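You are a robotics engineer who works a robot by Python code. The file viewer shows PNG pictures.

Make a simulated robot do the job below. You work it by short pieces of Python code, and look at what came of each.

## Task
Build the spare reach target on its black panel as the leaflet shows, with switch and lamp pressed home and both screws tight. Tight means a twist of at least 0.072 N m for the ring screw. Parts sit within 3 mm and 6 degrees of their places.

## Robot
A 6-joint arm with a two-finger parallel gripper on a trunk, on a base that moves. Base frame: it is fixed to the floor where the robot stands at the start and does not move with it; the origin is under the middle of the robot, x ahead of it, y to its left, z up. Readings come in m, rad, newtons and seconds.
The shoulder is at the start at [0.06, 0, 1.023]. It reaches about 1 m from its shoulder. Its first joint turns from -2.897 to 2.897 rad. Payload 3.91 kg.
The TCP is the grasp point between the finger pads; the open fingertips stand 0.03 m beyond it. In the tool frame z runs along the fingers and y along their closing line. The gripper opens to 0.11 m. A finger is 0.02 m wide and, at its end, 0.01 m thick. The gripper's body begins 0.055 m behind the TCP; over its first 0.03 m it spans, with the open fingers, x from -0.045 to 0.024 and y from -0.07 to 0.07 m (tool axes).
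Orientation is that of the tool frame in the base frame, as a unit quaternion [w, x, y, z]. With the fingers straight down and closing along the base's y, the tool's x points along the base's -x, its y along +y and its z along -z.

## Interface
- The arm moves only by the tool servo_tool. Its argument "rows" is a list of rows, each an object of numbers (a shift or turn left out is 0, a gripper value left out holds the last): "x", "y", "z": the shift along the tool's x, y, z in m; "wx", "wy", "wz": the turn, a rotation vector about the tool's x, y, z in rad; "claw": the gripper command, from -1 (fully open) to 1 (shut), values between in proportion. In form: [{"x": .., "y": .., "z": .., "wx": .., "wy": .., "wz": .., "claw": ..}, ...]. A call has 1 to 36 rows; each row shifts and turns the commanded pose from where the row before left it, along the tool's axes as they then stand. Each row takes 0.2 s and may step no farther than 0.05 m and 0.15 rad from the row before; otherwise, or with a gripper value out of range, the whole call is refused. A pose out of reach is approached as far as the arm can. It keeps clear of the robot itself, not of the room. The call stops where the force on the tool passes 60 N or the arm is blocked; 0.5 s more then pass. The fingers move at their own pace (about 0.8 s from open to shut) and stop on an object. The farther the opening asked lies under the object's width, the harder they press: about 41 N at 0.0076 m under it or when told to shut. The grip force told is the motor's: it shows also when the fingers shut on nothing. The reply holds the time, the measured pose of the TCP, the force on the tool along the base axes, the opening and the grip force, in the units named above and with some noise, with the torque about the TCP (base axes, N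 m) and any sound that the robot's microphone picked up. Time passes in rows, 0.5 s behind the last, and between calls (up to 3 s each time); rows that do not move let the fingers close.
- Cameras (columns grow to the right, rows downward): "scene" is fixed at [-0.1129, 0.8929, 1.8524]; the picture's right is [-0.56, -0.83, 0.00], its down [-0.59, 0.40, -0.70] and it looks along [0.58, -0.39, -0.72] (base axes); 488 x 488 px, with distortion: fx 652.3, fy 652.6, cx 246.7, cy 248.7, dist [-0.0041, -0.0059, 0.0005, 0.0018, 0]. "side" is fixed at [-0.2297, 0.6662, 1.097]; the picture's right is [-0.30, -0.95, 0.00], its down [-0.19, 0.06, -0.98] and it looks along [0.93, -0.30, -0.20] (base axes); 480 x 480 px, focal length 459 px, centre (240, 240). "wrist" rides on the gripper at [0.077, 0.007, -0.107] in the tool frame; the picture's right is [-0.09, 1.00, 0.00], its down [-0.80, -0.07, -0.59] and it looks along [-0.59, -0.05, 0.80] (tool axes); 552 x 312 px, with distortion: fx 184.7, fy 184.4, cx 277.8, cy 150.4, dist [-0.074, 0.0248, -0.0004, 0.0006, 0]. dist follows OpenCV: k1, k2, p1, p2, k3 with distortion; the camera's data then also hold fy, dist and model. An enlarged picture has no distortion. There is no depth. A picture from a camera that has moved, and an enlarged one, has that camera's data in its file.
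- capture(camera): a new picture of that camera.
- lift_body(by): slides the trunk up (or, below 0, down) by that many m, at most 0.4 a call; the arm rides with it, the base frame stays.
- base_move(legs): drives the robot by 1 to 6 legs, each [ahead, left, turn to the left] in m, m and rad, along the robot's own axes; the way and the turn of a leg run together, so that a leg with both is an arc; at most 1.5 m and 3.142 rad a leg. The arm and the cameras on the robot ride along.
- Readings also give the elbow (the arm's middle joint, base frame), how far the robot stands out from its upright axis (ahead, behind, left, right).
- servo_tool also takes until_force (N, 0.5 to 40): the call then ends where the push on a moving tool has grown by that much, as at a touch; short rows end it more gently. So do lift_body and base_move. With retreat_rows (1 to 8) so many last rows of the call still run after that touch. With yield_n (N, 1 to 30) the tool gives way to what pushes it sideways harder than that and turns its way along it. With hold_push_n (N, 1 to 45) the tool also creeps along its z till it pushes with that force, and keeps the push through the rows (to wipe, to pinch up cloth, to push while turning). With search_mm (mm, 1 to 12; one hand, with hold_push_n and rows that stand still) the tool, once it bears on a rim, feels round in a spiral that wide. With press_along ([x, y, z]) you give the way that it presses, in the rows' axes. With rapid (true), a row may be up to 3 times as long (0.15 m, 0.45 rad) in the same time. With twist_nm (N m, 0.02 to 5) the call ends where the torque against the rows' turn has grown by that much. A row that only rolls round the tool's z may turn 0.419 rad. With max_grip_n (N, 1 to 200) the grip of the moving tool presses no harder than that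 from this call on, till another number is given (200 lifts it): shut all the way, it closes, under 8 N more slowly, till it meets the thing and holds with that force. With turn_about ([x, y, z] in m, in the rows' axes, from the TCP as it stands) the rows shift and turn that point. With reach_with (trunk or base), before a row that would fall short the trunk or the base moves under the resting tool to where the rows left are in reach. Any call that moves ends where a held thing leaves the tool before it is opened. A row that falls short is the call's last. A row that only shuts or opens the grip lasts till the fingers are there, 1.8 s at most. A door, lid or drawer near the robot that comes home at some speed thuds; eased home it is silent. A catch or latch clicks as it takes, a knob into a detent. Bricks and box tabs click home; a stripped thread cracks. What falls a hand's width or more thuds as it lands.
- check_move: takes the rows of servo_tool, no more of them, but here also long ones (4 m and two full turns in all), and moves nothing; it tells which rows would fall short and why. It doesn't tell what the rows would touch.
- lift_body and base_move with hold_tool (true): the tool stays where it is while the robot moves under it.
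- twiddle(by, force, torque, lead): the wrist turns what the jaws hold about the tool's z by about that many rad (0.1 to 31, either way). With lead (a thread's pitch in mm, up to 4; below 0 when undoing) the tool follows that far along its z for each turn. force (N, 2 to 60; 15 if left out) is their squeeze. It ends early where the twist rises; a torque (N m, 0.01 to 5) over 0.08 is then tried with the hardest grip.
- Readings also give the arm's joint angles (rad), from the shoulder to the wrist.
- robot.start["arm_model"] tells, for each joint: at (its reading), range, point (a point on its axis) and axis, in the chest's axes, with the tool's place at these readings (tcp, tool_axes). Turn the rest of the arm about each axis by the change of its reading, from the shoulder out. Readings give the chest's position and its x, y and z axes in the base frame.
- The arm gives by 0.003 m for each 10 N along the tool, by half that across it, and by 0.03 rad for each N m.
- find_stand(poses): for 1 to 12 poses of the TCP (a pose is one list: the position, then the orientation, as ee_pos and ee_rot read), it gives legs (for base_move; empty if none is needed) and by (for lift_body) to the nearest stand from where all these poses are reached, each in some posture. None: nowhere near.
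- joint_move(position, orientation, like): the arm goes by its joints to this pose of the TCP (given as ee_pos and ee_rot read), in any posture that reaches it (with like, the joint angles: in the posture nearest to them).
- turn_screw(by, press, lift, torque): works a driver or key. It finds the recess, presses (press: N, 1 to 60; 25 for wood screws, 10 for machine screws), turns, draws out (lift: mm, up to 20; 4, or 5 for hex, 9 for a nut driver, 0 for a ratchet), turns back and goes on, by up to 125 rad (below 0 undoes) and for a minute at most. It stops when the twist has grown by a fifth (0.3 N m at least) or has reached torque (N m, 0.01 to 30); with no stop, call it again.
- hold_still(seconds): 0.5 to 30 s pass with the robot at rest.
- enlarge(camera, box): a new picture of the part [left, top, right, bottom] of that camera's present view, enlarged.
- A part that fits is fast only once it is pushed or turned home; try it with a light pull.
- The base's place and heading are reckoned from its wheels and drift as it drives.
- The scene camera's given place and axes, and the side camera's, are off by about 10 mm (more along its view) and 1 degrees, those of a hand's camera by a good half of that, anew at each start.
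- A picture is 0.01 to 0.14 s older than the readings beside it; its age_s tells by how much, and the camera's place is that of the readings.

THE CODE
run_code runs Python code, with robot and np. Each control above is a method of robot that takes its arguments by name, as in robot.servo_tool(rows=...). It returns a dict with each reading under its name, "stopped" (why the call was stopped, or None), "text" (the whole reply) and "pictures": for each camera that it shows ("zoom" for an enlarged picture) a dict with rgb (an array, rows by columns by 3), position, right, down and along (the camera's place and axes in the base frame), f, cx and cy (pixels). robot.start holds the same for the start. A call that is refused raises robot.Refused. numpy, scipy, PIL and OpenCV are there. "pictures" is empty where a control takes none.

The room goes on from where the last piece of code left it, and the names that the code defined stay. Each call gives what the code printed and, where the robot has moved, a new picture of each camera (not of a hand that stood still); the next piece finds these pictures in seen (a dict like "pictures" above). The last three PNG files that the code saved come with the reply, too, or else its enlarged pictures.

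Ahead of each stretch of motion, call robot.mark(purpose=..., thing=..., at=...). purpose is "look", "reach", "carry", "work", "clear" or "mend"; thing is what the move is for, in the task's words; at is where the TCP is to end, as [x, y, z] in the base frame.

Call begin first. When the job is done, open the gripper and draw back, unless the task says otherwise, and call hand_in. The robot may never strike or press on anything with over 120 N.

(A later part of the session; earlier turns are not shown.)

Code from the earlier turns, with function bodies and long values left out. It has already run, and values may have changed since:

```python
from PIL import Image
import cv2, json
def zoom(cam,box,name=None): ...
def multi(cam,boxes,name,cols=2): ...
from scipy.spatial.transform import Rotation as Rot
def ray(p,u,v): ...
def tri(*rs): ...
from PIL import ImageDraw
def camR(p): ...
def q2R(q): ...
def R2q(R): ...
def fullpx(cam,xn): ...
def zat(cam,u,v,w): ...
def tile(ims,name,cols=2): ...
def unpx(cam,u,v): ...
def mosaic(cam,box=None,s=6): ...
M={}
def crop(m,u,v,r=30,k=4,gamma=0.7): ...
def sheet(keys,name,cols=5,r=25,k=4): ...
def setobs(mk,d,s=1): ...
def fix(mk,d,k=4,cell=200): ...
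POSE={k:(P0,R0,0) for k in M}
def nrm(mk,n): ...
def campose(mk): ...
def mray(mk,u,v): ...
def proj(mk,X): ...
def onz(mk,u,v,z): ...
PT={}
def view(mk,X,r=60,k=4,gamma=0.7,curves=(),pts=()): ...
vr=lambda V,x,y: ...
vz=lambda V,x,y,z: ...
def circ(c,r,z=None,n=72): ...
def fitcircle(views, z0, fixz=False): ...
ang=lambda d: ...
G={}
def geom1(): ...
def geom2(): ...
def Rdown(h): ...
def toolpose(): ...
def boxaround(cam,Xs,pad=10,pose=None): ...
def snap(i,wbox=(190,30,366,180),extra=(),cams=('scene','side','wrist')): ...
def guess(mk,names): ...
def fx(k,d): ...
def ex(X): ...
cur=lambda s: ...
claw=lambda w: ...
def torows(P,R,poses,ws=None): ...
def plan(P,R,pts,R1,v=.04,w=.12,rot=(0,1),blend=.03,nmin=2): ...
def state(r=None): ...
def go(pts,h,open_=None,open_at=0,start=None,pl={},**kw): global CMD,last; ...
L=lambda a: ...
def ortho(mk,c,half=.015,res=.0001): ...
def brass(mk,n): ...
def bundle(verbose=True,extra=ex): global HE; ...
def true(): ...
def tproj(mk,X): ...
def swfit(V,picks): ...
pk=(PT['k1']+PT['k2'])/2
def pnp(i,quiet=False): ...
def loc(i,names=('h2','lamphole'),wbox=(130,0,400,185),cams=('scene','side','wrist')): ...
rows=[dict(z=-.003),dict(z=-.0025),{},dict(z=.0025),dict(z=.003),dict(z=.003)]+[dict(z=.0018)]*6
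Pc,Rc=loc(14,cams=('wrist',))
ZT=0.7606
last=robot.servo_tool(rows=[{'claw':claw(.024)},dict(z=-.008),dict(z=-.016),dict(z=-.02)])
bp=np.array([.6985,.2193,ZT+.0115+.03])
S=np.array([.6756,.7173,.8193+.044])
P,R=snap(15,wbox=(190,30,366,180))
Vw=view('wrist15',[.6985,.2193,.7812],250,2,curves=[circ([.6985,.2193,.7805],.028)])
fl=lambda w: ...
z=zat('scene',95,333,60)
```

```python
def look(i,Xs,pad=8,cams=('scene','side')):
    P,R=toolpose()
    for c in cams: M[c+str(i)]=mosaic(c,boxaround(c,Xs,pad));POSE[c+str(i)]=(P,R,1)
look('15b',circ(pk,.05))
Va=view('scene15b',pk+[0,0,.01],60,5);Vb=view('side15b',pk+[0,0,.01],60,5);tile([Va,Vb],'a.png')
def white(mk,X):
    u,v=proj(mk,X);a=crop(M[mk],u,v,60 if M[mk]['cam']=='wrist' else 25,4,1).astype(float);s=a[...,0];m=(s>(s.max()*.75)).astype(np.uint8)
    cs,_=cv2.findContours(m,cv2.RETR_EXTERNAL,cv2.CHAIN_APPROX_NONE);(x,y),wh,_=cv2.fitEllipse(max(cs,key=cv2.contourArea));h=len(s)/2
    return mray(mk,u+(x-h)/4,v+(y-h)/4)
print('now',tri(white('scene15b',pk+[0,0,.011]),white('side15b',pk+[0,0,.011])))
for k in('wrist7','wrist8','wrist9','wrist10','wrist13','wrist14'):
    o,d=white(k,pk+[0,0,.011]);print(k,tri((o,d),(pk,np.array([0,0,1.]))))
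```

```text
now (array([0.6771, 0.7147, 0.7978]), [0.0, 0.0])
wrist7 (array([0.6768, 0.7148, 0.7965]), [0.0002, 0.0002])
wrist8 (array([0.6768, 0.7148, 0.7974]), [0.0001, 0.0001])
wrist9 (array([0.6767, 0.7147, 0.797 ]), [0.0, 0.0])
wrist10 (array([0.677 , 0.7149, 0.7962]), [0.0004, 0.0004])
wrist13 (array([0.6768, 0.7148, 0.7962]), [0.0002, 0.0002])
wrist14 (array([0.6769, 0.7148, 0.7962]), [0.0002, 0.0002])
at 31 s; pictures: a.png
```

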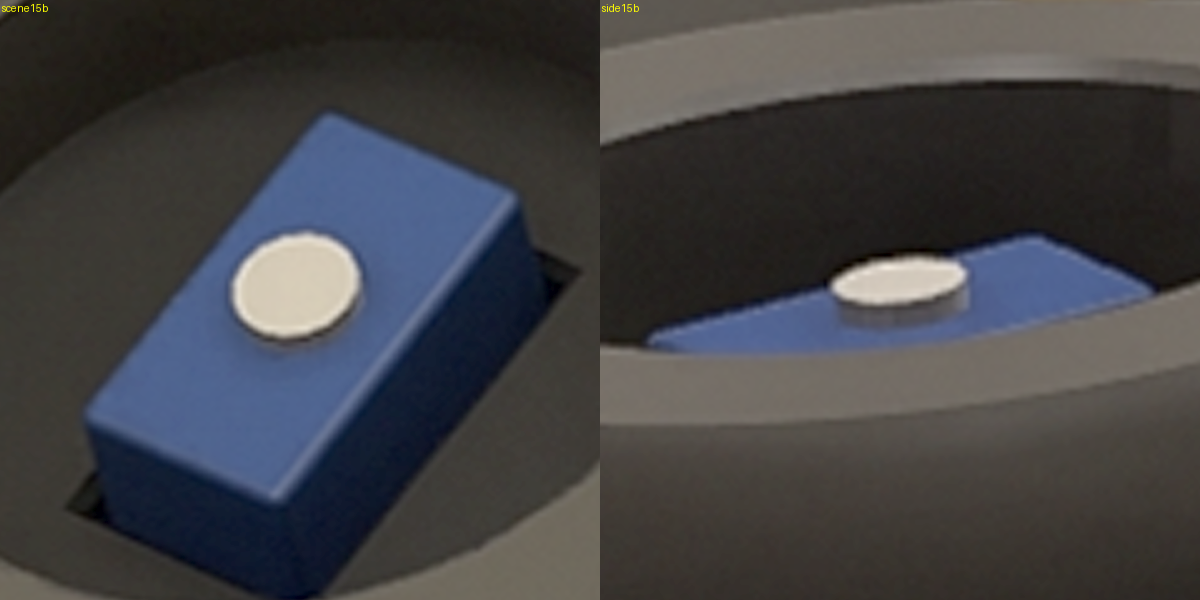

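```python
robot.mark(purpose='mend',thing='switch',at=[.6767,.7147,.8185])
hv=np.array([.6767,.7147,.838])
go([bp+[0,0,.09],hv+[0,0,.055],hv],299.8,open_=.025,start=CMD,pl=dict(v=.045,rot=(.1,.9),blend=.05))
Pc,Rc=loc(16,names=('h1','h2','lamphole'),cams=('wrist',));print(Rc.T@(pk-Pc))
tile([view('wrist16',Pc+Rc@[0,0,.04],200,1.5,.55,pts=[PT['k0'],PT['k1']])],'a.png',1)
```

```text
t: 34.7
ee_pos: [0.6791, 0.7125, 0.837]
ee_rot: [-0.003, 0.864, -0.504, 0.0]
ft_force: [-0.1, -0.3, 0.1]
ft_torque: [-0.01, 0.03, -0.02]
opening: 0.0249
grasp_force: 0.0
joint angles: [-0.443, 1.004, 0.0, 1.197, 0.0, 0.934, -1.143]
joints allow a turn about the tool's z of: [4.014, -1.745]
trunk travel left (down, up): [-0.438, 0.102]
chest position: [0.2213, 0.2387, 1.0226]
POSE [0.6793 0.7133 0.8373] heading 299.41 z axis [ 0.0036  0.0047 -1.    ]
rows 16 err mm [ 2.553  -1.4121 -0.6821] deg [ 0.2682 -0.2027 -0.3878]
wrist16 h1 size 12.2 12.3 off mm [ 0.9236 -1.2914  0.    ]
wrist16 h2 size 12.2 12.2 off mm [ 1.3474 -1.2928  0.    ]
wrist16 lamphole size 17.9 18.0 off mm [ 0.7439 -1.6295  0.    ]
PnP [0.6782 0.7145 0.8379] heading 299.48 z [ 0.004   0.0048 -1.    ] corr [-1.06  1.24  0.55  0.12 -0.42  1.26] res [ 0.1 -0.1  0.  -0.2 -0.1  0.4]
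[-0.0008  0.0015  0.0512]
at 35 s; pictures: scene, wrist, side, a.png
```

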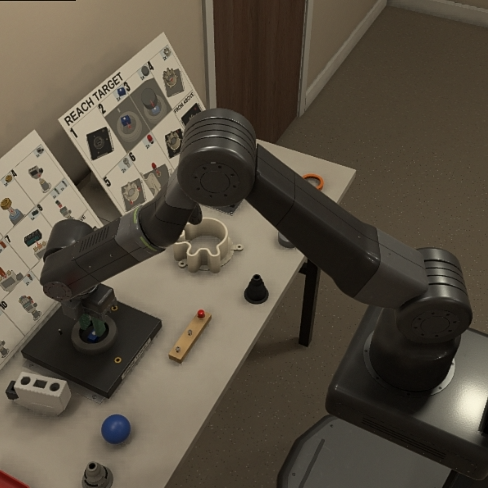

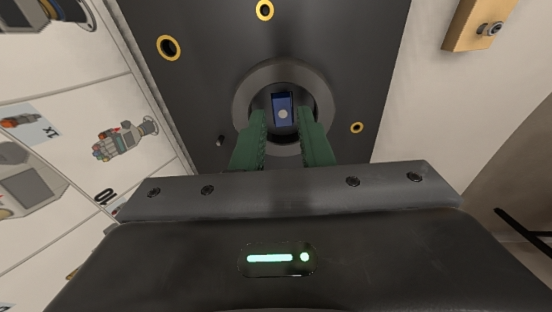

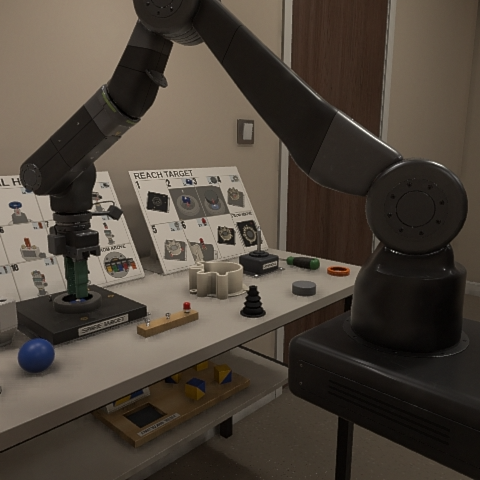

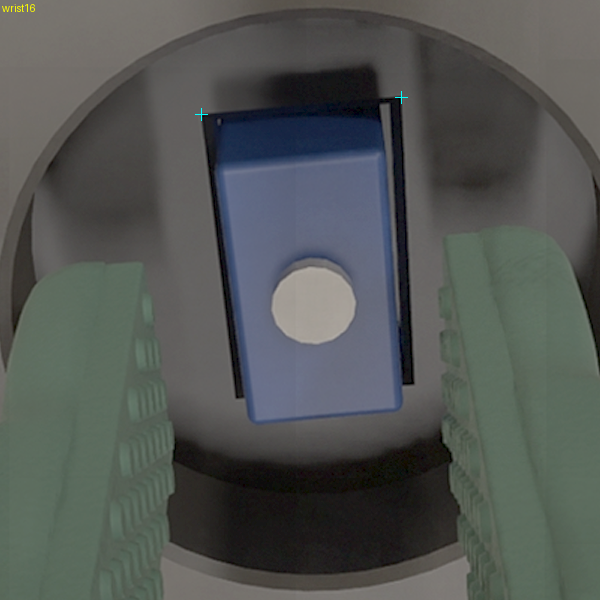

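```python
def mix(A,B,f): return A[0]+(B[0]-A[0])*f,Rot.from_rotvec(Rot.from_matrix(B[1]@A[1].T).as_rotvec()*f).as_matrix()@A[1]
go([[.6768,.7147,.8198]],299.9,start=mix(CMD,(Pc,Rc),.8),pl=dict(nmin=3))
Pc,Rc=loc(17,cams=('wrist',));off=Rc.T@(pk-Pc);print(off)
if abs(off[1])<.0012 and .0322<off[2]<.0345:
    last=robot.servo_tool(rows=[{'claw':1}]);state(last)
    Pc,Rc=loc(18,cams=('wrist',));print(Rc.T@(pk-Pc))
    tile([view('wrist18',Pc+Rc@[0,0,.03],200,1.5,.55,pts=[PT['k0'],PT['k1']])],'a.png',1)
else: tile([view('wrist17',Pc+Rc@[0,0,.03],200,1.5,.55,pts=[PT['k0'],PT['k1']])],'a.png',1)
```

```text
t: 35.8
ee_pos: [0.6767, 0.7132, 0.8195]
ee_rot: [0.004, 0.865, -0.501, 0.0]
ft_force: [0.3, -0.7, 0.5]
ft_torque: [-0.01, 0.0, 0.04]
opening: 0.0249
grasp_force: 0.1
joint angles: [-0.447, 1.035, 0.0, 1.194, -0.002, 0.918, -1.147]
joints allow a turn about the tool's z of: [4.014, -1.745]
trunk travel left (down, up): [-0.438, 0.102]
chest position: [0.2213, 0.2387, 1.0226]
POSE [0.6773 0.7141 0.8187] heading 299.99 z axis [-0.0027 -0.006  -1.    ]
rows 3 err mm [ 0.47   -0.5801 -1.1329] deg [-0.3451  0.1574  0.0888]
wrist17 h2 size 12.1 12.2 off mm [ 1.8208 -1.2762  0.    ]
wrist17 lamphole size 17.9 17.9 off mm [ 0.4094 -1.3914  0.    ]
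PnP [0.6763 0.715  0.8198] heading 300.02 z [-0.0027 -0.006  -1.    ] corr [-0.99  0.92  1.1   0.03 -0.02  0.45] res [ 0.1 -0.  -0.   0.1]
[ 0.0003 -0.0004  0.0332]
t: 36.5
ee_pos: [0.6763, 0.7133, 0.8195]
ee_rot: [0.0, 0.866, -0.5, 0.001]
ft_force: [2.5, 1.5, 0.4]
mean force: [0.84, 0.46, 0.41]
ft_torque: [0.05, -0.09, -0.04]
opening: 0.0148
grasp_force: 40.8
joint angles: [-0.449, 1.033, 0.0, 1.201, -0.003, 0.906, -1.145]
joints allow a turn about the tool's z of: [4.014, -1.745]
trunk travel left (down, up): [-0.438, 0.102]
chest position: [0.2214, 0.2388, 1.0226]
POSE [0.6754 0.7139 0.8204] heading 300.06 z axis [ 0.0015 -0.0004 -1.    ]
wrist18 h2 size 12.2 12.4 off mm [-0.7726 -1.1837  0.    ]
wrist18 lamphole size 18.1 18.1 off mm [-0.1817 -1.018   0.    ]
PnP [0.6759 0.7151 0.82  ] heading 300.03 z [ 0.0013 -0.0004 -1.    ] corr [ 0.45  1.27 -0.46  0.08  0.16 -0.63] res [-0.1  0.1  0.1 -0.1]
[ 0.0007 -0.0005  0.0333]
at 37 s; pictures: scene, wrist, side, a.png
```

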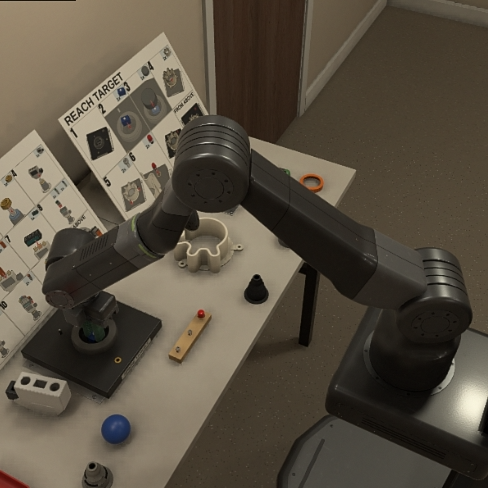

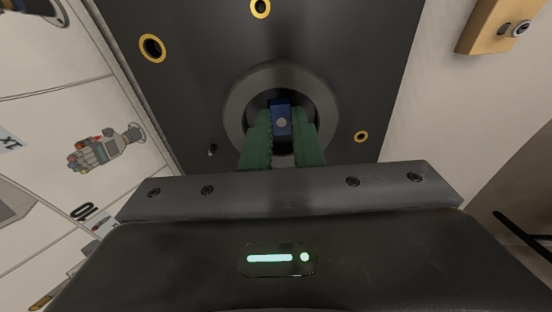

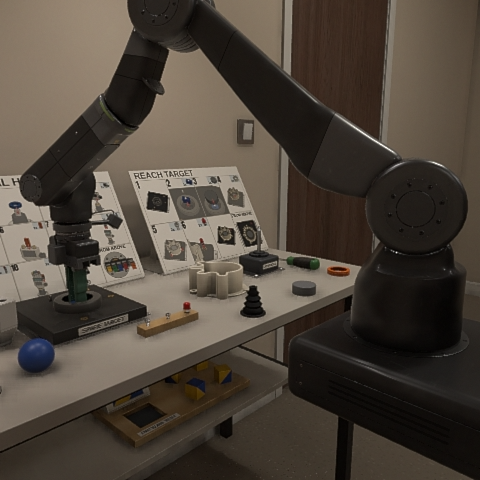

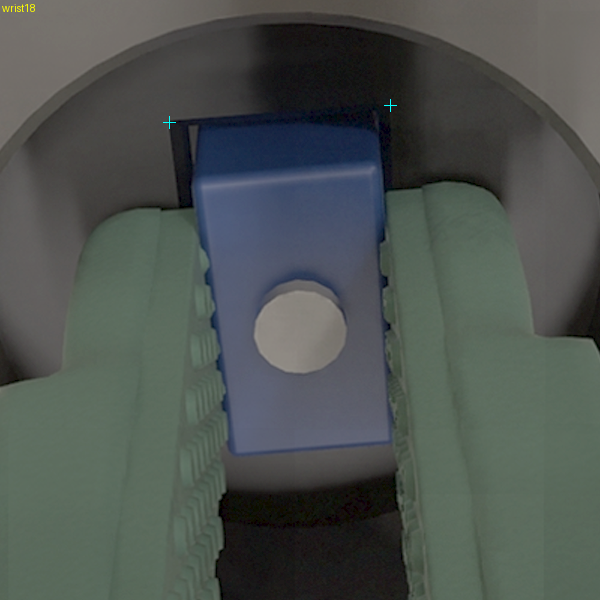

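```python
rows=[dict(z=-.004),dict(z=-.0035,y=-.0003),dict(z=.0025),dict(z=.003),dict(z=.0025)]+[dict(z=.0018)]*6
last=robot.servo_tool(rows=rows,until_force=26);state(last);print(last['stopped'])
Pc,Rc=loc(19,cams=('wrist',));print('tips above floor',Pc[2]-.03-pk[2])
print(tri(white('wrist19',pk+[0,0,.011]),(pk,np.array([0,0,1.]))))
tile([view('wrist19',Pc+Rc@[0,0,.03],200,1.5,.55,pts=[PT['k0'],PT['k1']])],'a.png',1)
```

```text
t: 38.9
ee_pos: [0.676, 0.7137, 0.8174]
ee_rot: [-0.001, 0.866, -0.5, 0.001]
ft_force: [-0.8, 0.2, 21.3]
ft_torque: [-0.07, 0.04, -0.04]
opening: 0.0148
grasp_force: 40.9
joint angles: [-0.447, 1.04, 0.0, 1.192, -0.003, 0.906, -1.145]
joints allow a turn about the tool's z of: [4.014, -1.745]
trunk travel left (down, up): [-0.438, 0.102]
chest position: [0.2204, 0.2378, 1.0227]
heard: snap
POSE [0.6766 0.7146 0.8176] heading 299.93 z axis [ 0.0015 -0.     -1.    ]
None
wrist19 h2 size 12.1 12.2 off mm [ 0.9676 -1.2298  0.    ]
wrist19 lamphole size 17.8 17.9 off mm [-0.5096 -1.6563  0.    ]
PnP [0.6764 0.7156 0.8188] heading 300.03 z [ 0.0021  0.     -1.    ] corr [-0.17  1.    1.15  0.04 -0.58  1.65] res [ 0.2 -0.3 -0.1  0.3]
tips above floor 0.0021849246690361923
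(array([0.677 , 0.7149, 0.796 ]), [0.0003, 0.0003])
at 39 s; pictures: scene, wrist, side, a.png
```

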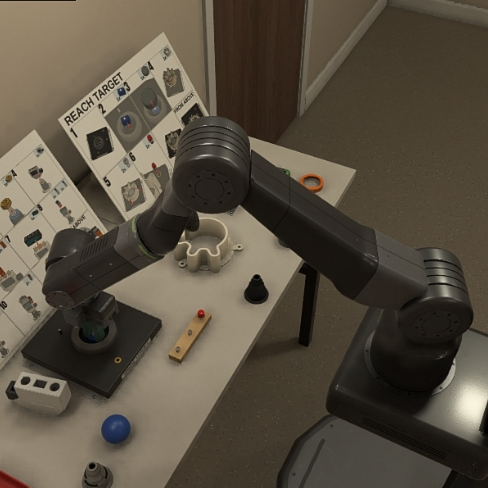

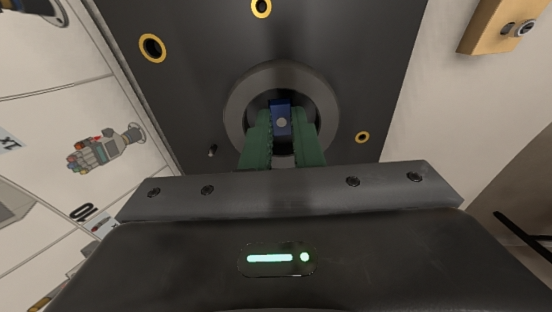

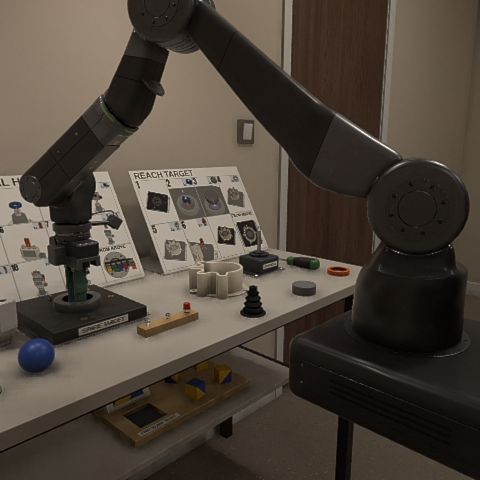

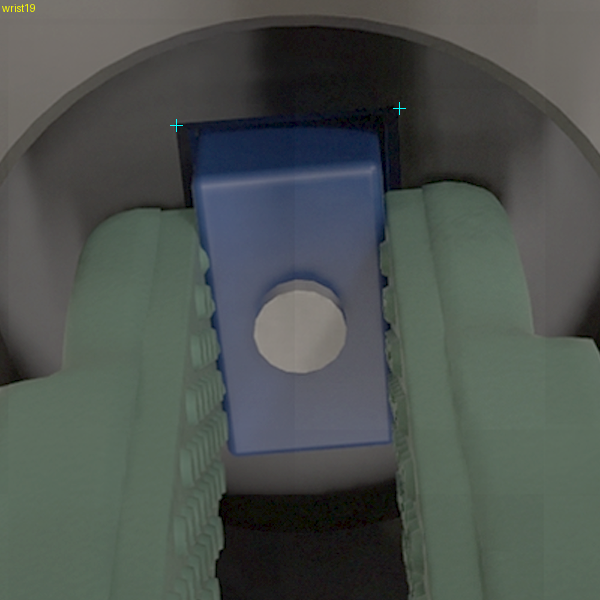

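```python
robot.mark(purpose='clear',thing='switch',at=[.6764,.7154,.86])
last=robot.servo_tool(rows=[dict(z=-.005),dict(z=-.0032),{'claw':claw(.025)}]);state(last)
Pc,Rc=loc(20,cams=('wrist',));print('tips above floor',Pc[2]-.03-pk[2])
print(tri(white('wrist20',pk+[0,0,.011]),(pk,np.array([0,0,1.]))))
tile([view('wrist20',Pc+Rc@[0,0,.03],200,1.5,.55,pts=[PT['k0'],PT['k1']])],'a.png',1)
```

```text
t: 40.0
ee_pos: [0.6756, 0.7112, 0.8155]
ee_rot: [0.0, 0.866, -0.5, 0.002]
ft_force: [0.4, -0.7, 0.8]
ft_torque: [0.0, 0.01, -0.01]
opening: 0.0247
grasp_force: 0.0
joint angles: [-0.449, 1.035, 0.0, 1.206, -0.003, 0.897, -1.143]
joints allow a turn about the tool's z of: [4.014, -1.745]
trunk travel left (down, up): [-0.438, 0.102]
chest position: [0.2217, 0.2384, 1.0222]
POSE [0.6746 0.7129 0.816 ] heading 299.94 z axis [ 0.0035 -0.0009 -1.    ]
wrist20 h2 size 12.2 12.2 off mm [ 0.2653 -1.3956  0.    ]
wrist20 lamphole size 17.9 17.9 off mm [-0.7327 -1.5797  0.    ]
PnP [0.6749 0.7141 0.8168] heading 299.98 z [ 0.0038 -0.0009 -1.    ] corr [ 0.28  1.18  0.77  0.05 -0.31  0.68] res [ 0.  -0.1 -0.1  0.1]
tips above floor 0.00016945854629002444
(array([0.6768, 0.7148, 0.7965]), [0.0001, 0.0001])
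at 40 s; pictures: scene, wrist, side, a.png
```

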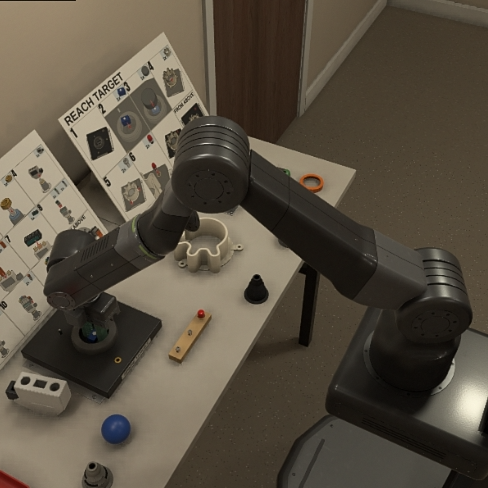

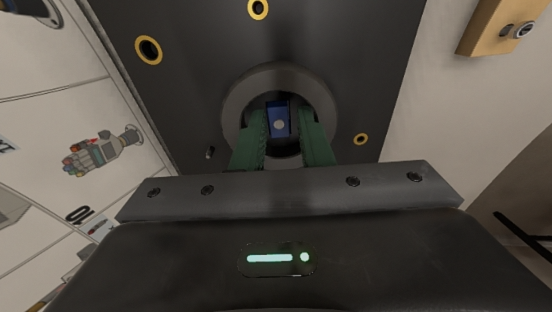

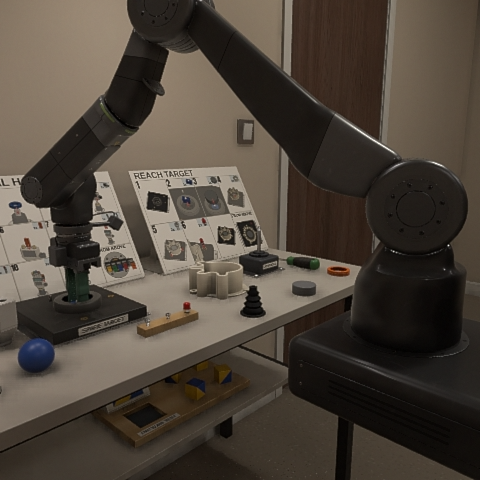

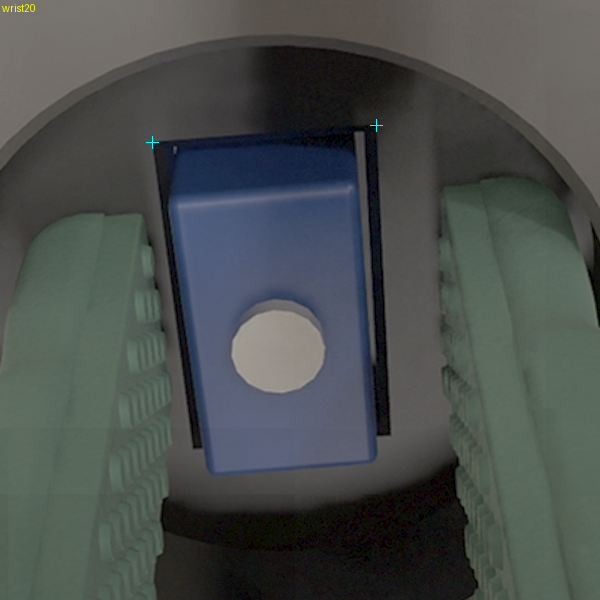

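```python
robot.mark(purpose='reach',thing='grey button',at=L(bp))
S=(Pc,Rdown(299.95))
go([Pc+[0.0008,0,.078],bp+[0,0,.09],bp+[0,0,.0005]],255,open_=.075,open_at=3,start=S,pl=dict(v=.045,rot=(.15,.85),blend=.04))
P,R=snap(21,wbox=(190,30,366,180))
look('21b',circ(pk,.05));print('switch now',tri(white('scene21b',pk+[0,0,.011]),white('side21b',pk+[0,0,.011])))
fl=lambda w:[[P+R@np.array([x,s*(w/2+.001),z]) for x,z in((.0095,0),(.0095,.03),(-.0095,.03),(-.0095,0))] for s in(1,-1)]
Vw=view('wrist21',[.6985,.2193,.7812],300,1,curves=[circ([.6985,.2193,.7805],.028)])
tile([Vw,view('side21b',pk+[0,0,.01],60,5),view('side21',P+[0,0,-.03],120,2.5,curves=fl(.075)),view('scene21',P+[0,0,-.03],120,2.5,curves=fl(.075))],'b.png')
```

```text
t: 44.4
ee_pos: [0.7008, 0.2168, 0.8031]
ee_rot: [-0.002, -0.609, 0.793, -0.002]
ft_force: [0.2, -0.4, 0.0]
ft_torque: [0.01, -0.03, 0.02]
opening: 0.0745
grasp_force: 0.1
joint angles: [0.461, 0.843, 0.0, 1.777, -0.009, 0.524, -1.265]
joints allow a turn about the tool's z of: [4.189, -1.745]
trunk travel left (down, up): [-0.438, 0.102]
chest position: [0.2211, 0.2363, 1.0222]
POSE [0.7007 0.2181 0.8044] heading 255.29 z axis [-0.0029 -0.0025 -1.    ]
rows 17 err mm [ 2.1621 -1.1799  1.8379] deg [-0.1453  0.1652  0.2941]
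switch now (array([0.677 , 0.7147, 0.7966]), [0.0, 0.0])
at 44 s; pictures: scene, wrist, side, b.png
```

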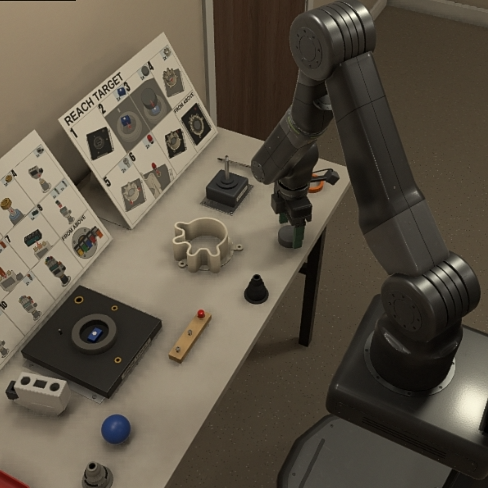

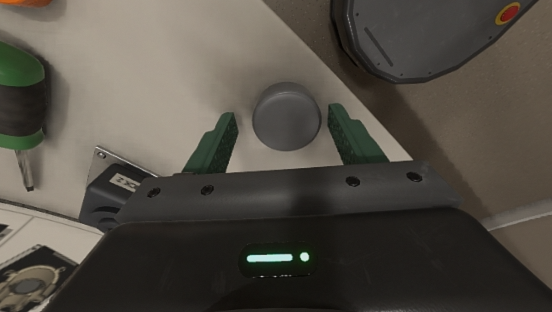

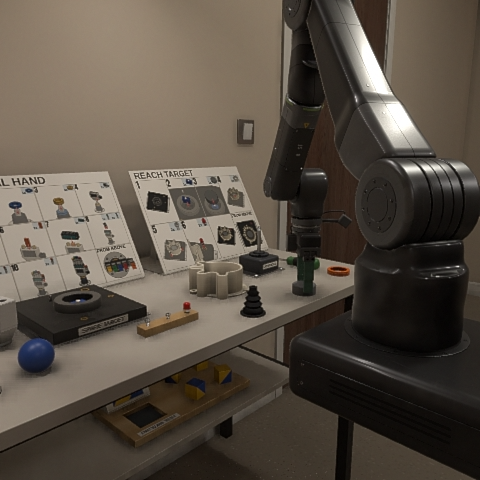

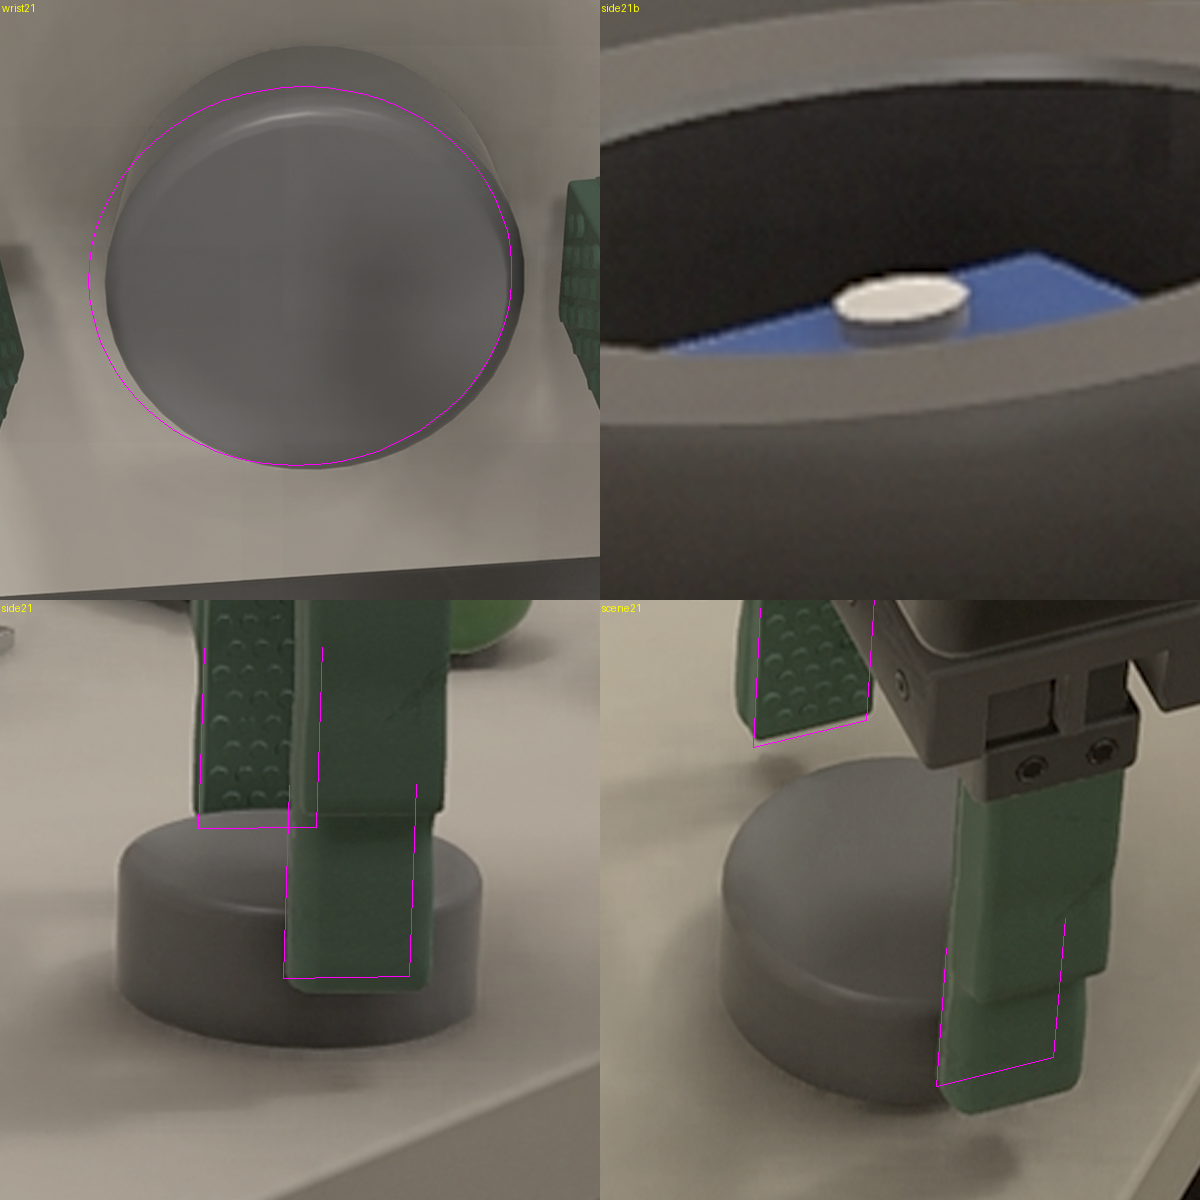

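```python
last=robot.servo_tool(rows=[dict(x=-.0012,y=.0036,z=.0022,claw=claw(.066)),{},{'claw':1}],max_grip_n=25);P,R=state(last)
if .05<last['opening']<.058:
    wl=np.array([.6767,.7146,.8034])
    S=(np.array([.6988,.2193,.8022]),Rdown(255))
    robot.mark(purpose='carry',thing='grey button',at=L(wl+[0,0,.035]))
    hv=wl+[0,0,.0416+.008]
    go([S[0]+[0,0,.095],hv+[0,0,.042],hv],280,start=S,pl=dict(v=.045,rot=(.1,.9),blend=.04))
    Pc,Rc=loc(22,names=('h1','h2','lamphole'),wbox=(90,0,420,185))
    Vw=view('wrist22',Pc+Rc@[0,0,.035],330,1.5,.55);tile([Vw],'a.png',1)
    Va=view('side22',Pc+[0,0,-.04],125,3);Vb=view('scene22',Pc+[0,0,-.04],125,3);tile([Va,Vb],'b.png')
```

```text
t: 45.9
ee_pos: [0.6992, 0.2204, 0.8031]
ee_rot: [-0.002, -0.61, 0.793, 0.001]
ft_force: [0.3, -0.5, -0.9]
mean force: [-0.12, -0.03, -0.07]
ft_torque: [0.01, 0.01, 0.02]
opening: 0.0528
grasp_force: 23.2
joint angles: [0.456, 0.845, 0.0, 1.784, 0.0, 0.517, -1.269]
joints allow a turn about the tool's z of: [4.189, -1.745]
trunk travel left (down, up): [-0.438, 0.102]
chest position: [0.2212, 0.2363, 1.0222]
POSE [0.6982 0.2196 0.8021] heading 255.22 z axis [-0.0058  0.0001 -1.    ]
t: 50.1
ee_pos: [0.6768, 0.7131, 0.8538]
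ee_rot: [0.001, 0.766, -0.643, 0.001]
ft_force: [0.0, 0.3, -0.7]
ft_torque: [0.04, -0.02, 0.0]
opening: 0.0528
grasp_force: 23.0
joint angles: [-0.449, 0.979, 0.0, 1.196, -0.002, 0.969, -0.798]
joints allow a turn about the tool's z of: [3.665, -2.094]
trunk travel left (down, up): [-0.438, 0.102]
chest position: [0.222, 0.2386, 1.0223]
POSE [0.6758 0.7141 0.8532] heading 280.07 z axis [-0.0007 -0.0046 -1.    ]
rows 16 err mm [-0.8667 -0.4752  0.2475] deg [-0.2633  0.038   0.0698]
wrist22 h1 size 12.3 12.3 off mm [ 0.3753 -1.4916  0.    ]
wrist22 h2 size 12.3 12.3 off mm [ 0.545  -1.5765  0.    ]
wrist22 lamphole size 18.0 18.0 off mm [ 0.1106 -1.7408  0.    ]
PnP [0.6754 0.7156 0.8536] heading 280.08 z [ 0.     -0.0043 -1.    ] corr [-0.47  1.47  0.4   0.31 -0.67  0.21] res [ 0.4 -0.2 -0.2 -0.1 -0.2  0.4]
at 50 s; pictures: scene, wrist, side, a.png, b.png
```

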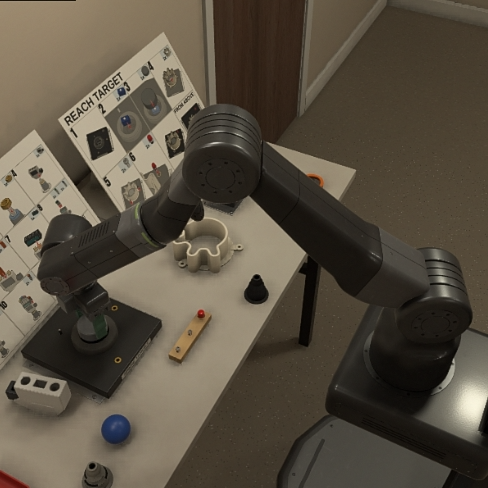

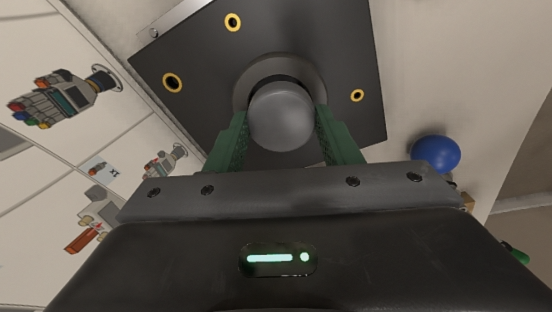

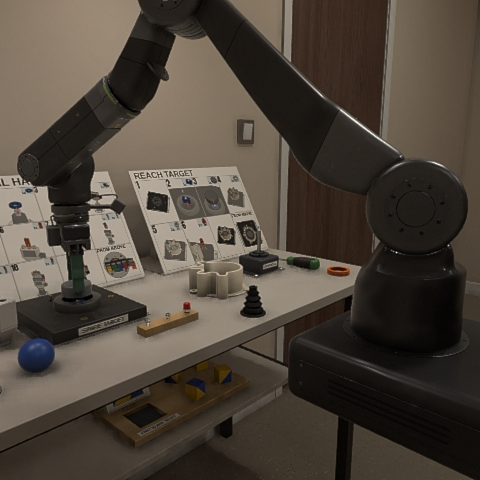

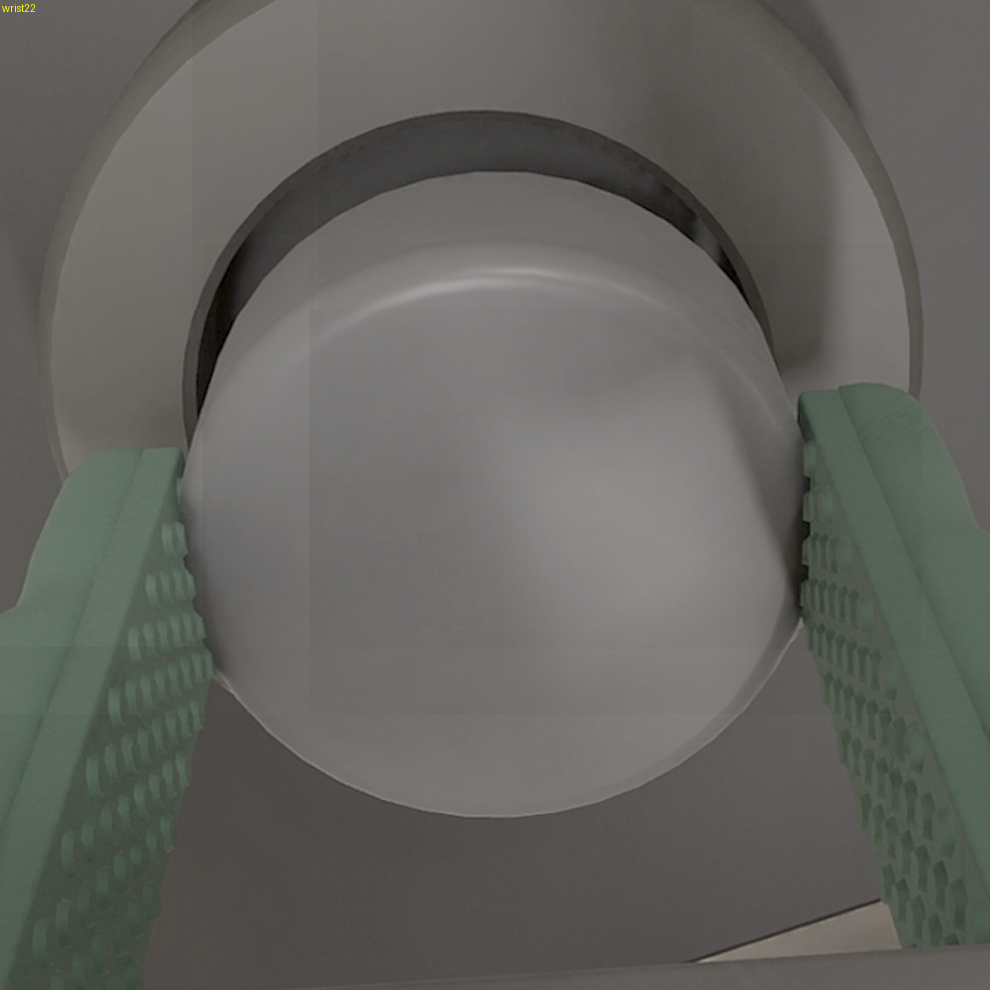

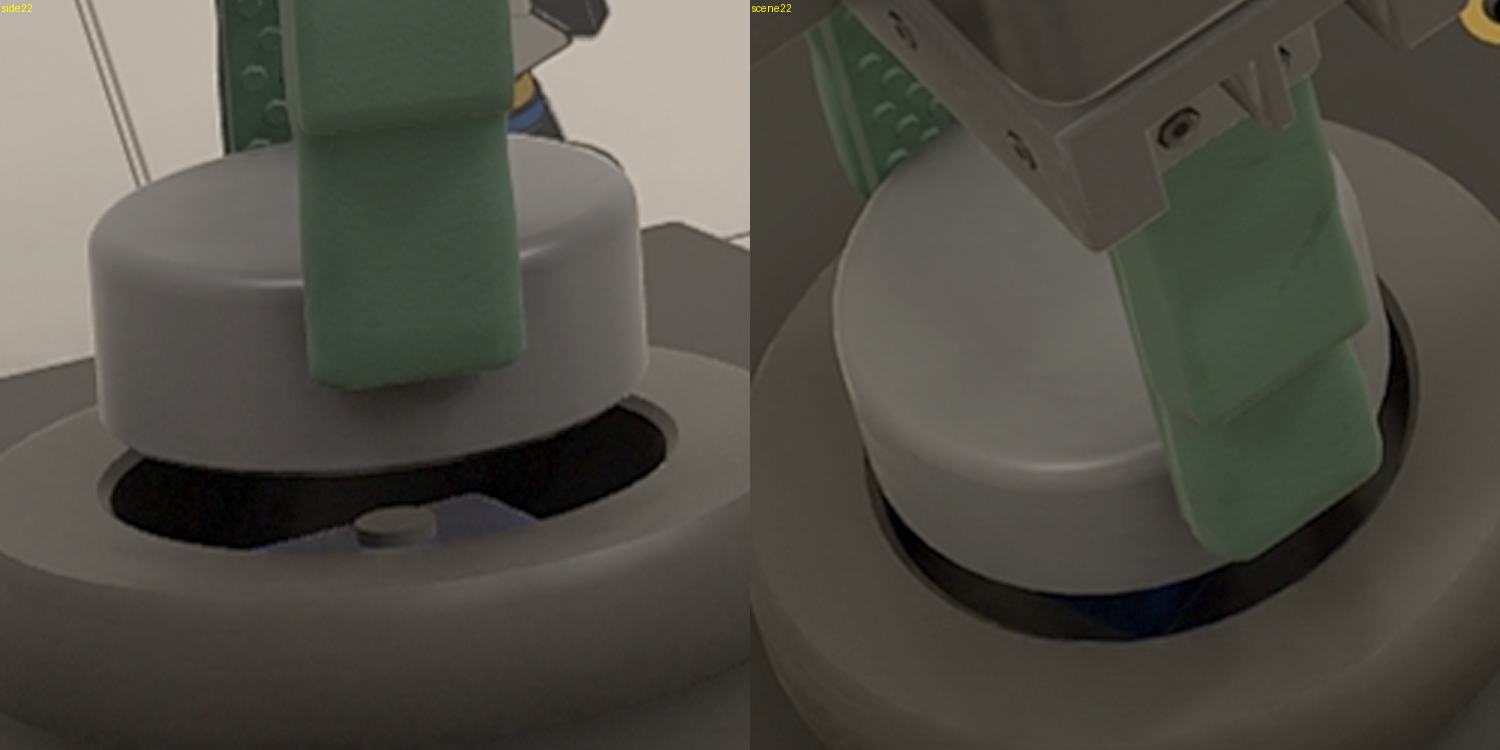

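```python
b=fitcircle([(Va,[(110,432),(160,457),(280,471),(420,461),(540,431),(620,399),(647,372)]),(Vb,[(900-750,523),(980-750,575),(1100-750,595),(1190-750,578),(1385-750,385)]),(Vw,[(250,297),(320,224),(410,183),(510,171),(600,187),(690,235),(745,298)])],.812)
print(b,Rc.T@(b[0]-Pc))
print('well',fitcircle([(Vw,[(183,390),(205,285),(270,190),(370,129),(490,110),(610,138),(700,205),(765,310)])],.8034,True))
d=Rc.T@(wl-b[0]);print(d)
if np.hypot(*d[:2])<.004:
    rows=[dict(x=float(d[0]*.9),y=float(d[1]*.9),z=.002),dict(z=.003),dict(z=.003)]+[dict(z=.002)]*6
    last=robot.servo_tool(rows=rows,until_force=4);state(last);print(last['stopped'])
    Pc,Rc=loc(23,names=('h1','h2','lamphole'),wbox=(90,0,420,185))
    tile([view('side23',Pc+[0,0,-.04],125,3),view('scene23',Pc+[0,0,-.04],125,3)],'b.png')
```

```text
(array([0.6753, 0.7156, 0.8125]), np.float64(0.028094088132578382), np.float64(0.000767464837131606)) [-0.0002 -0.      0.0411]
well (array([0.6769, 0.7147, 0.8034]), np.float64(0.029778445996844784), np.float64(0.0001677384241436687))
[ 0.0012 -0.0012  0.0091]
t: 52.1
ee_pos: [0.6762, 0.714, 0.8382]
ee_rot: [0.001, 0.767, -0.642, 0.003]
ft_force: [2.9, -2.7, 0.9]
ft_torque: [-0.1, -0.13, -0.01]
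opening: 0.0528
grasp_force: 23.1
joint angles: [-0.449, 1.004, 0.0, 1.196, -0.005, 0.942, -0.794]
joints allow a turn about the tool's z of: [3.665, -2.094]
trunk travel left (down, up): [-0.438, 0.102]
chest position: [0.2222, 0.2384, 1.0222]
stopped in row 8: the force on the tool changed by as much as was asked; the commanded pose now lies on the row's line, as far along as the tool got
POSE [0.6754 0.7137 0.8377] heading 280.01 z axis [ 0.0022 -0.0049 -1.    ]
stopped in row 8: the force on the tool changed by as much as was asked; the commanded pose now lies on the row's line, as far along as the tool got
wrist23 h1 size 12.2 12.2 off mm [-0.8332 -1.6404  0.    ]
wrist23 h2 size 12.2 12.2 off mm [-0.1588 -1.8563  0.    ]
wrist23 lamphole size 17.9 18.0 off mm [-1.1554 -2.0599  0.    ]
PnP [0.676  0.7153 0.8386] heading 280.05 z [ 0.0026 -0.0048 -1.    ] corr [ 0.57  1.59  0.89  0.13 -0.32  0.71] res [-0.  -0.2 -0.1  0.   0.1  0.4]
at 52 s; pictures: scene, wrist, side, b.png
```

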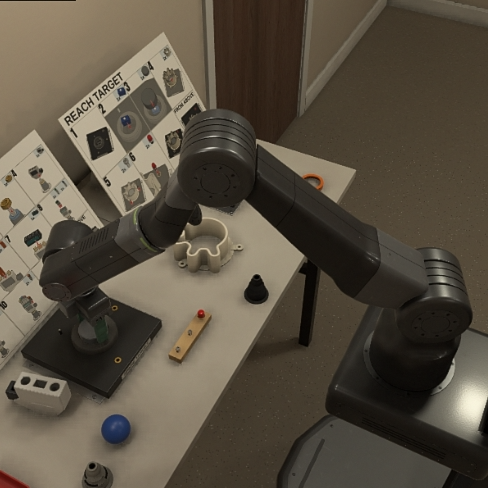

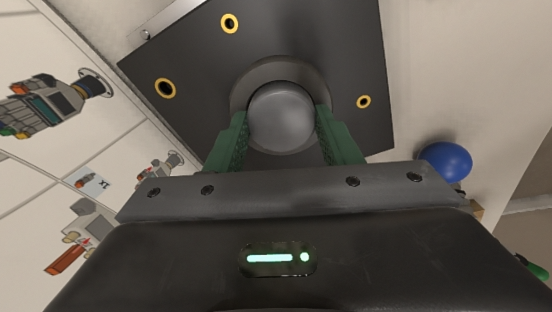

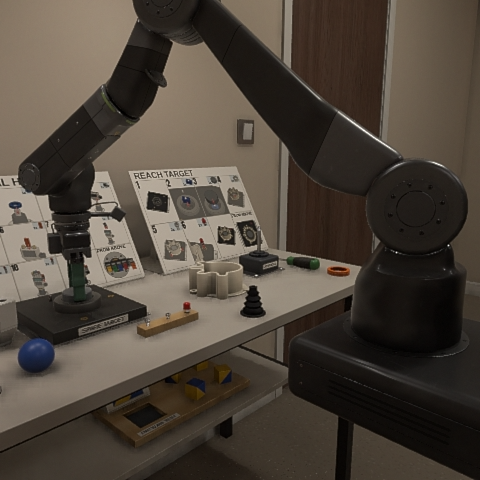

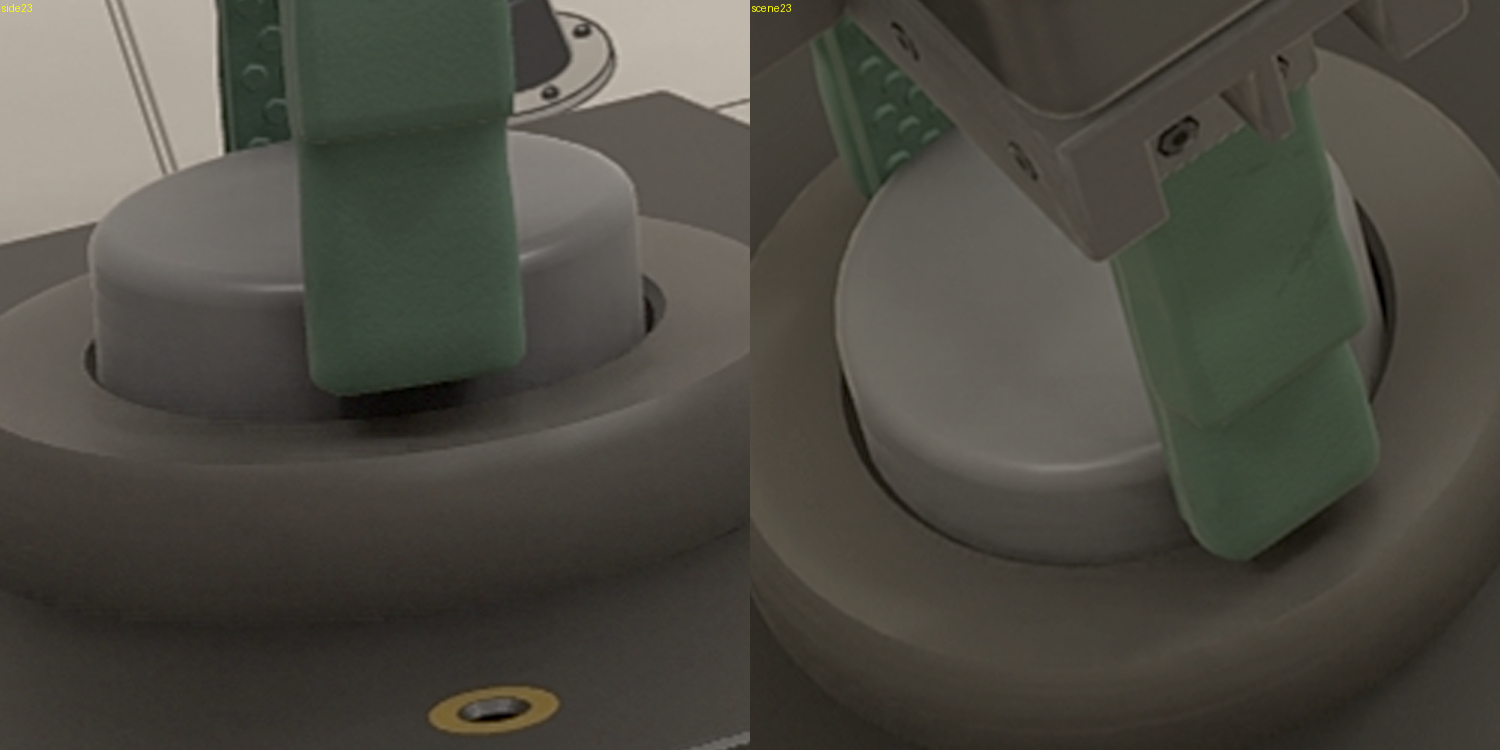

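```python
last=robot.servo_tool(rows=[dict(x=.0008,y=-.0006,z=.0007),dict(z=.001),dict(z=.001)],until_force=5);state(last)
Pc,Rc=loc(24,names=('h1','h2','lamphole'),wbox=(90,0,420,185),cams=('wrist',));print('button bottom',Pc[2]-.0411)
geom2()
def orthov(mk,c,half,res,curves=(),gamma=.7):
    a,T=ortho(mk,c,half,res);im=Image.fromarray((255*(a/255.)**gamma).astype(np.uint8));d=ImageDraw.Draw(im);n=a.shape[0]
    for cu in curves: d.line([((p[0]-c[0])/res+n/2,-(p[1]-c[1])/res+n/2) for p in cu],fill=(255,0,255))
    return np.array(im)
rc=G['ring'];a_=(PT['earpin']-rc)*[1,1,0];a_/=np.linalg.norm(a_);b_=np.array([-a_[1],a_[0],0])
fing=[[rc+a_*x+b_*s*y for x,y in((-.016,.051),(.004,.051),(.004,.065),(-.016,.065),(-.016,.051))] for s in(1,-1)]
tile([orthov(k,rc-[0,0,.001],.09,.0002,[circ(rc,.051),circ(rc,.046)]+fing) for k in('wrist1','scene0')],'a.png')
```

```text
t: 53.5
ee_pos: [0.6763, 0.7139, 0.8382]
ee_rot: [0.001, 0.767, -0.642, 0.002]
ft_force: [1.0, -0.4, -0.6]
ft_torque: [-0.02, 0.0, 0.01]
opening: 0.0528
grasp_force: 23.6
joint angles: [-0.447, 1.004, 0.0, 1.196, -0.003, 0.942, -0.796]
joints allow a turn about the tool's z of: [3.665, -2.094]
trunk travel left (down, up): [-0.438, 0.102]
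chest position: [0.222, 0.2386, 1.0222]
stopped in row 3: the force on the tool changed by as much as was asked; the commanded pose now lies on the row's line, as far along as the tool got
POSE [0.6755 0.7137 0.8377] heading 280.03 z axis [ 0.0007 -0.0038 -1.    ]
wrist24 h1 size 12.2 12.2 off mm [-0.828  -1.5757  0.    ]
wrist24 h2 size 12.2 12.2 off mm [-0.1916 -1.7959  0.    ]
wrist24 lamphole size 17.9 17.9 off mm [-1.2381 -2.03    0.    ]
PnP [0.6761 0.7152 0.8386] heading 280.06 z [ 0.0014 -0.0036 -1.    ] corr [ 0.56  1.52  0.92  0.21 -0.7   0.58] res [ 0.2 -0.2 -0.2 -0.1 -0.1  0.5]
button bottom 0.7975157235658953
ring top mid wall (array([0.7779, 0.3983, 0.8147]), np.float64(0.04834743856223816), np.float64(0.0010987416371402367))
earpin [0.7659 0.4668 0.7671] 0.06953950923527553 99.90633251603279
ear2 [0.7383 0.3328 0.7671] 0.07655212399479856 -121.17489091196175
ear dist 0.13682579672803472 -101.6646790268811
pin [0.721  0.7691 0.7996] 0.07032405263791729 51.02572242476305
h2 [0.6019 0.7022 0.7867] 0.07581868936577417 -170.71823592489295
h1 [0.7199 0.652  0.7866] 0.07591762696676034 -55.38039073361784
lamphole [0.7805 0.7043 0.7867] 0.10423394099087942 -5.589783112252188
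pin-h2 0.13656671561736625 -150.6675994192295
wall [np.float64(0.04621669611285125), np.float64(0.05133435961499738)]
lobes [(31, np.float64(0.075)), (77, np.float64(0.0744)), (123, np.float64(0.0748)), (169, np.float64(0.075))]
ear holes 0.007235634660980693 0.006512768418165472 ear outer 0.01736738246635652
pin dia 0.006612415543975805
lamp top (array([0.6069, 0.5122, 0.7964]), [0.0001, 0.0001]) collar top (array([0.6063, 0.5125, 0.7844]), [0.0002, 0.0002])
lamp z: top,collar bottom,wood [np.float64(0.7966337705073521), np.float64(0.7804042424856652), np.float64(0.7766288304055469)] dia [np.float64(0.013704808116124676), np.float64(0.015819400038783914), np.float64(0.010671539002431894)]
s1 [0.5847 0.5522 0.7871] [np.float64(0.7870503710927244), np.float64(0.785066889679498), np.float64(0.7825849772142434), np.float64(0.7762016799613378)] [np.float64(0.009061185564911407), np.float64(0.005116936158074752)]
s2 [0.5621 0.5922 0.7869] [np.float64(0.7869640986048396), np.float64(0.7849727166877367), np.float64(0.7824210082018237), np.float64(0.7761882999697816)] [np.float64(0.009098436428754797), np.float64(0.00496262317169867)]
at 54 s; pictures: scene, wrist, side, a.png
```

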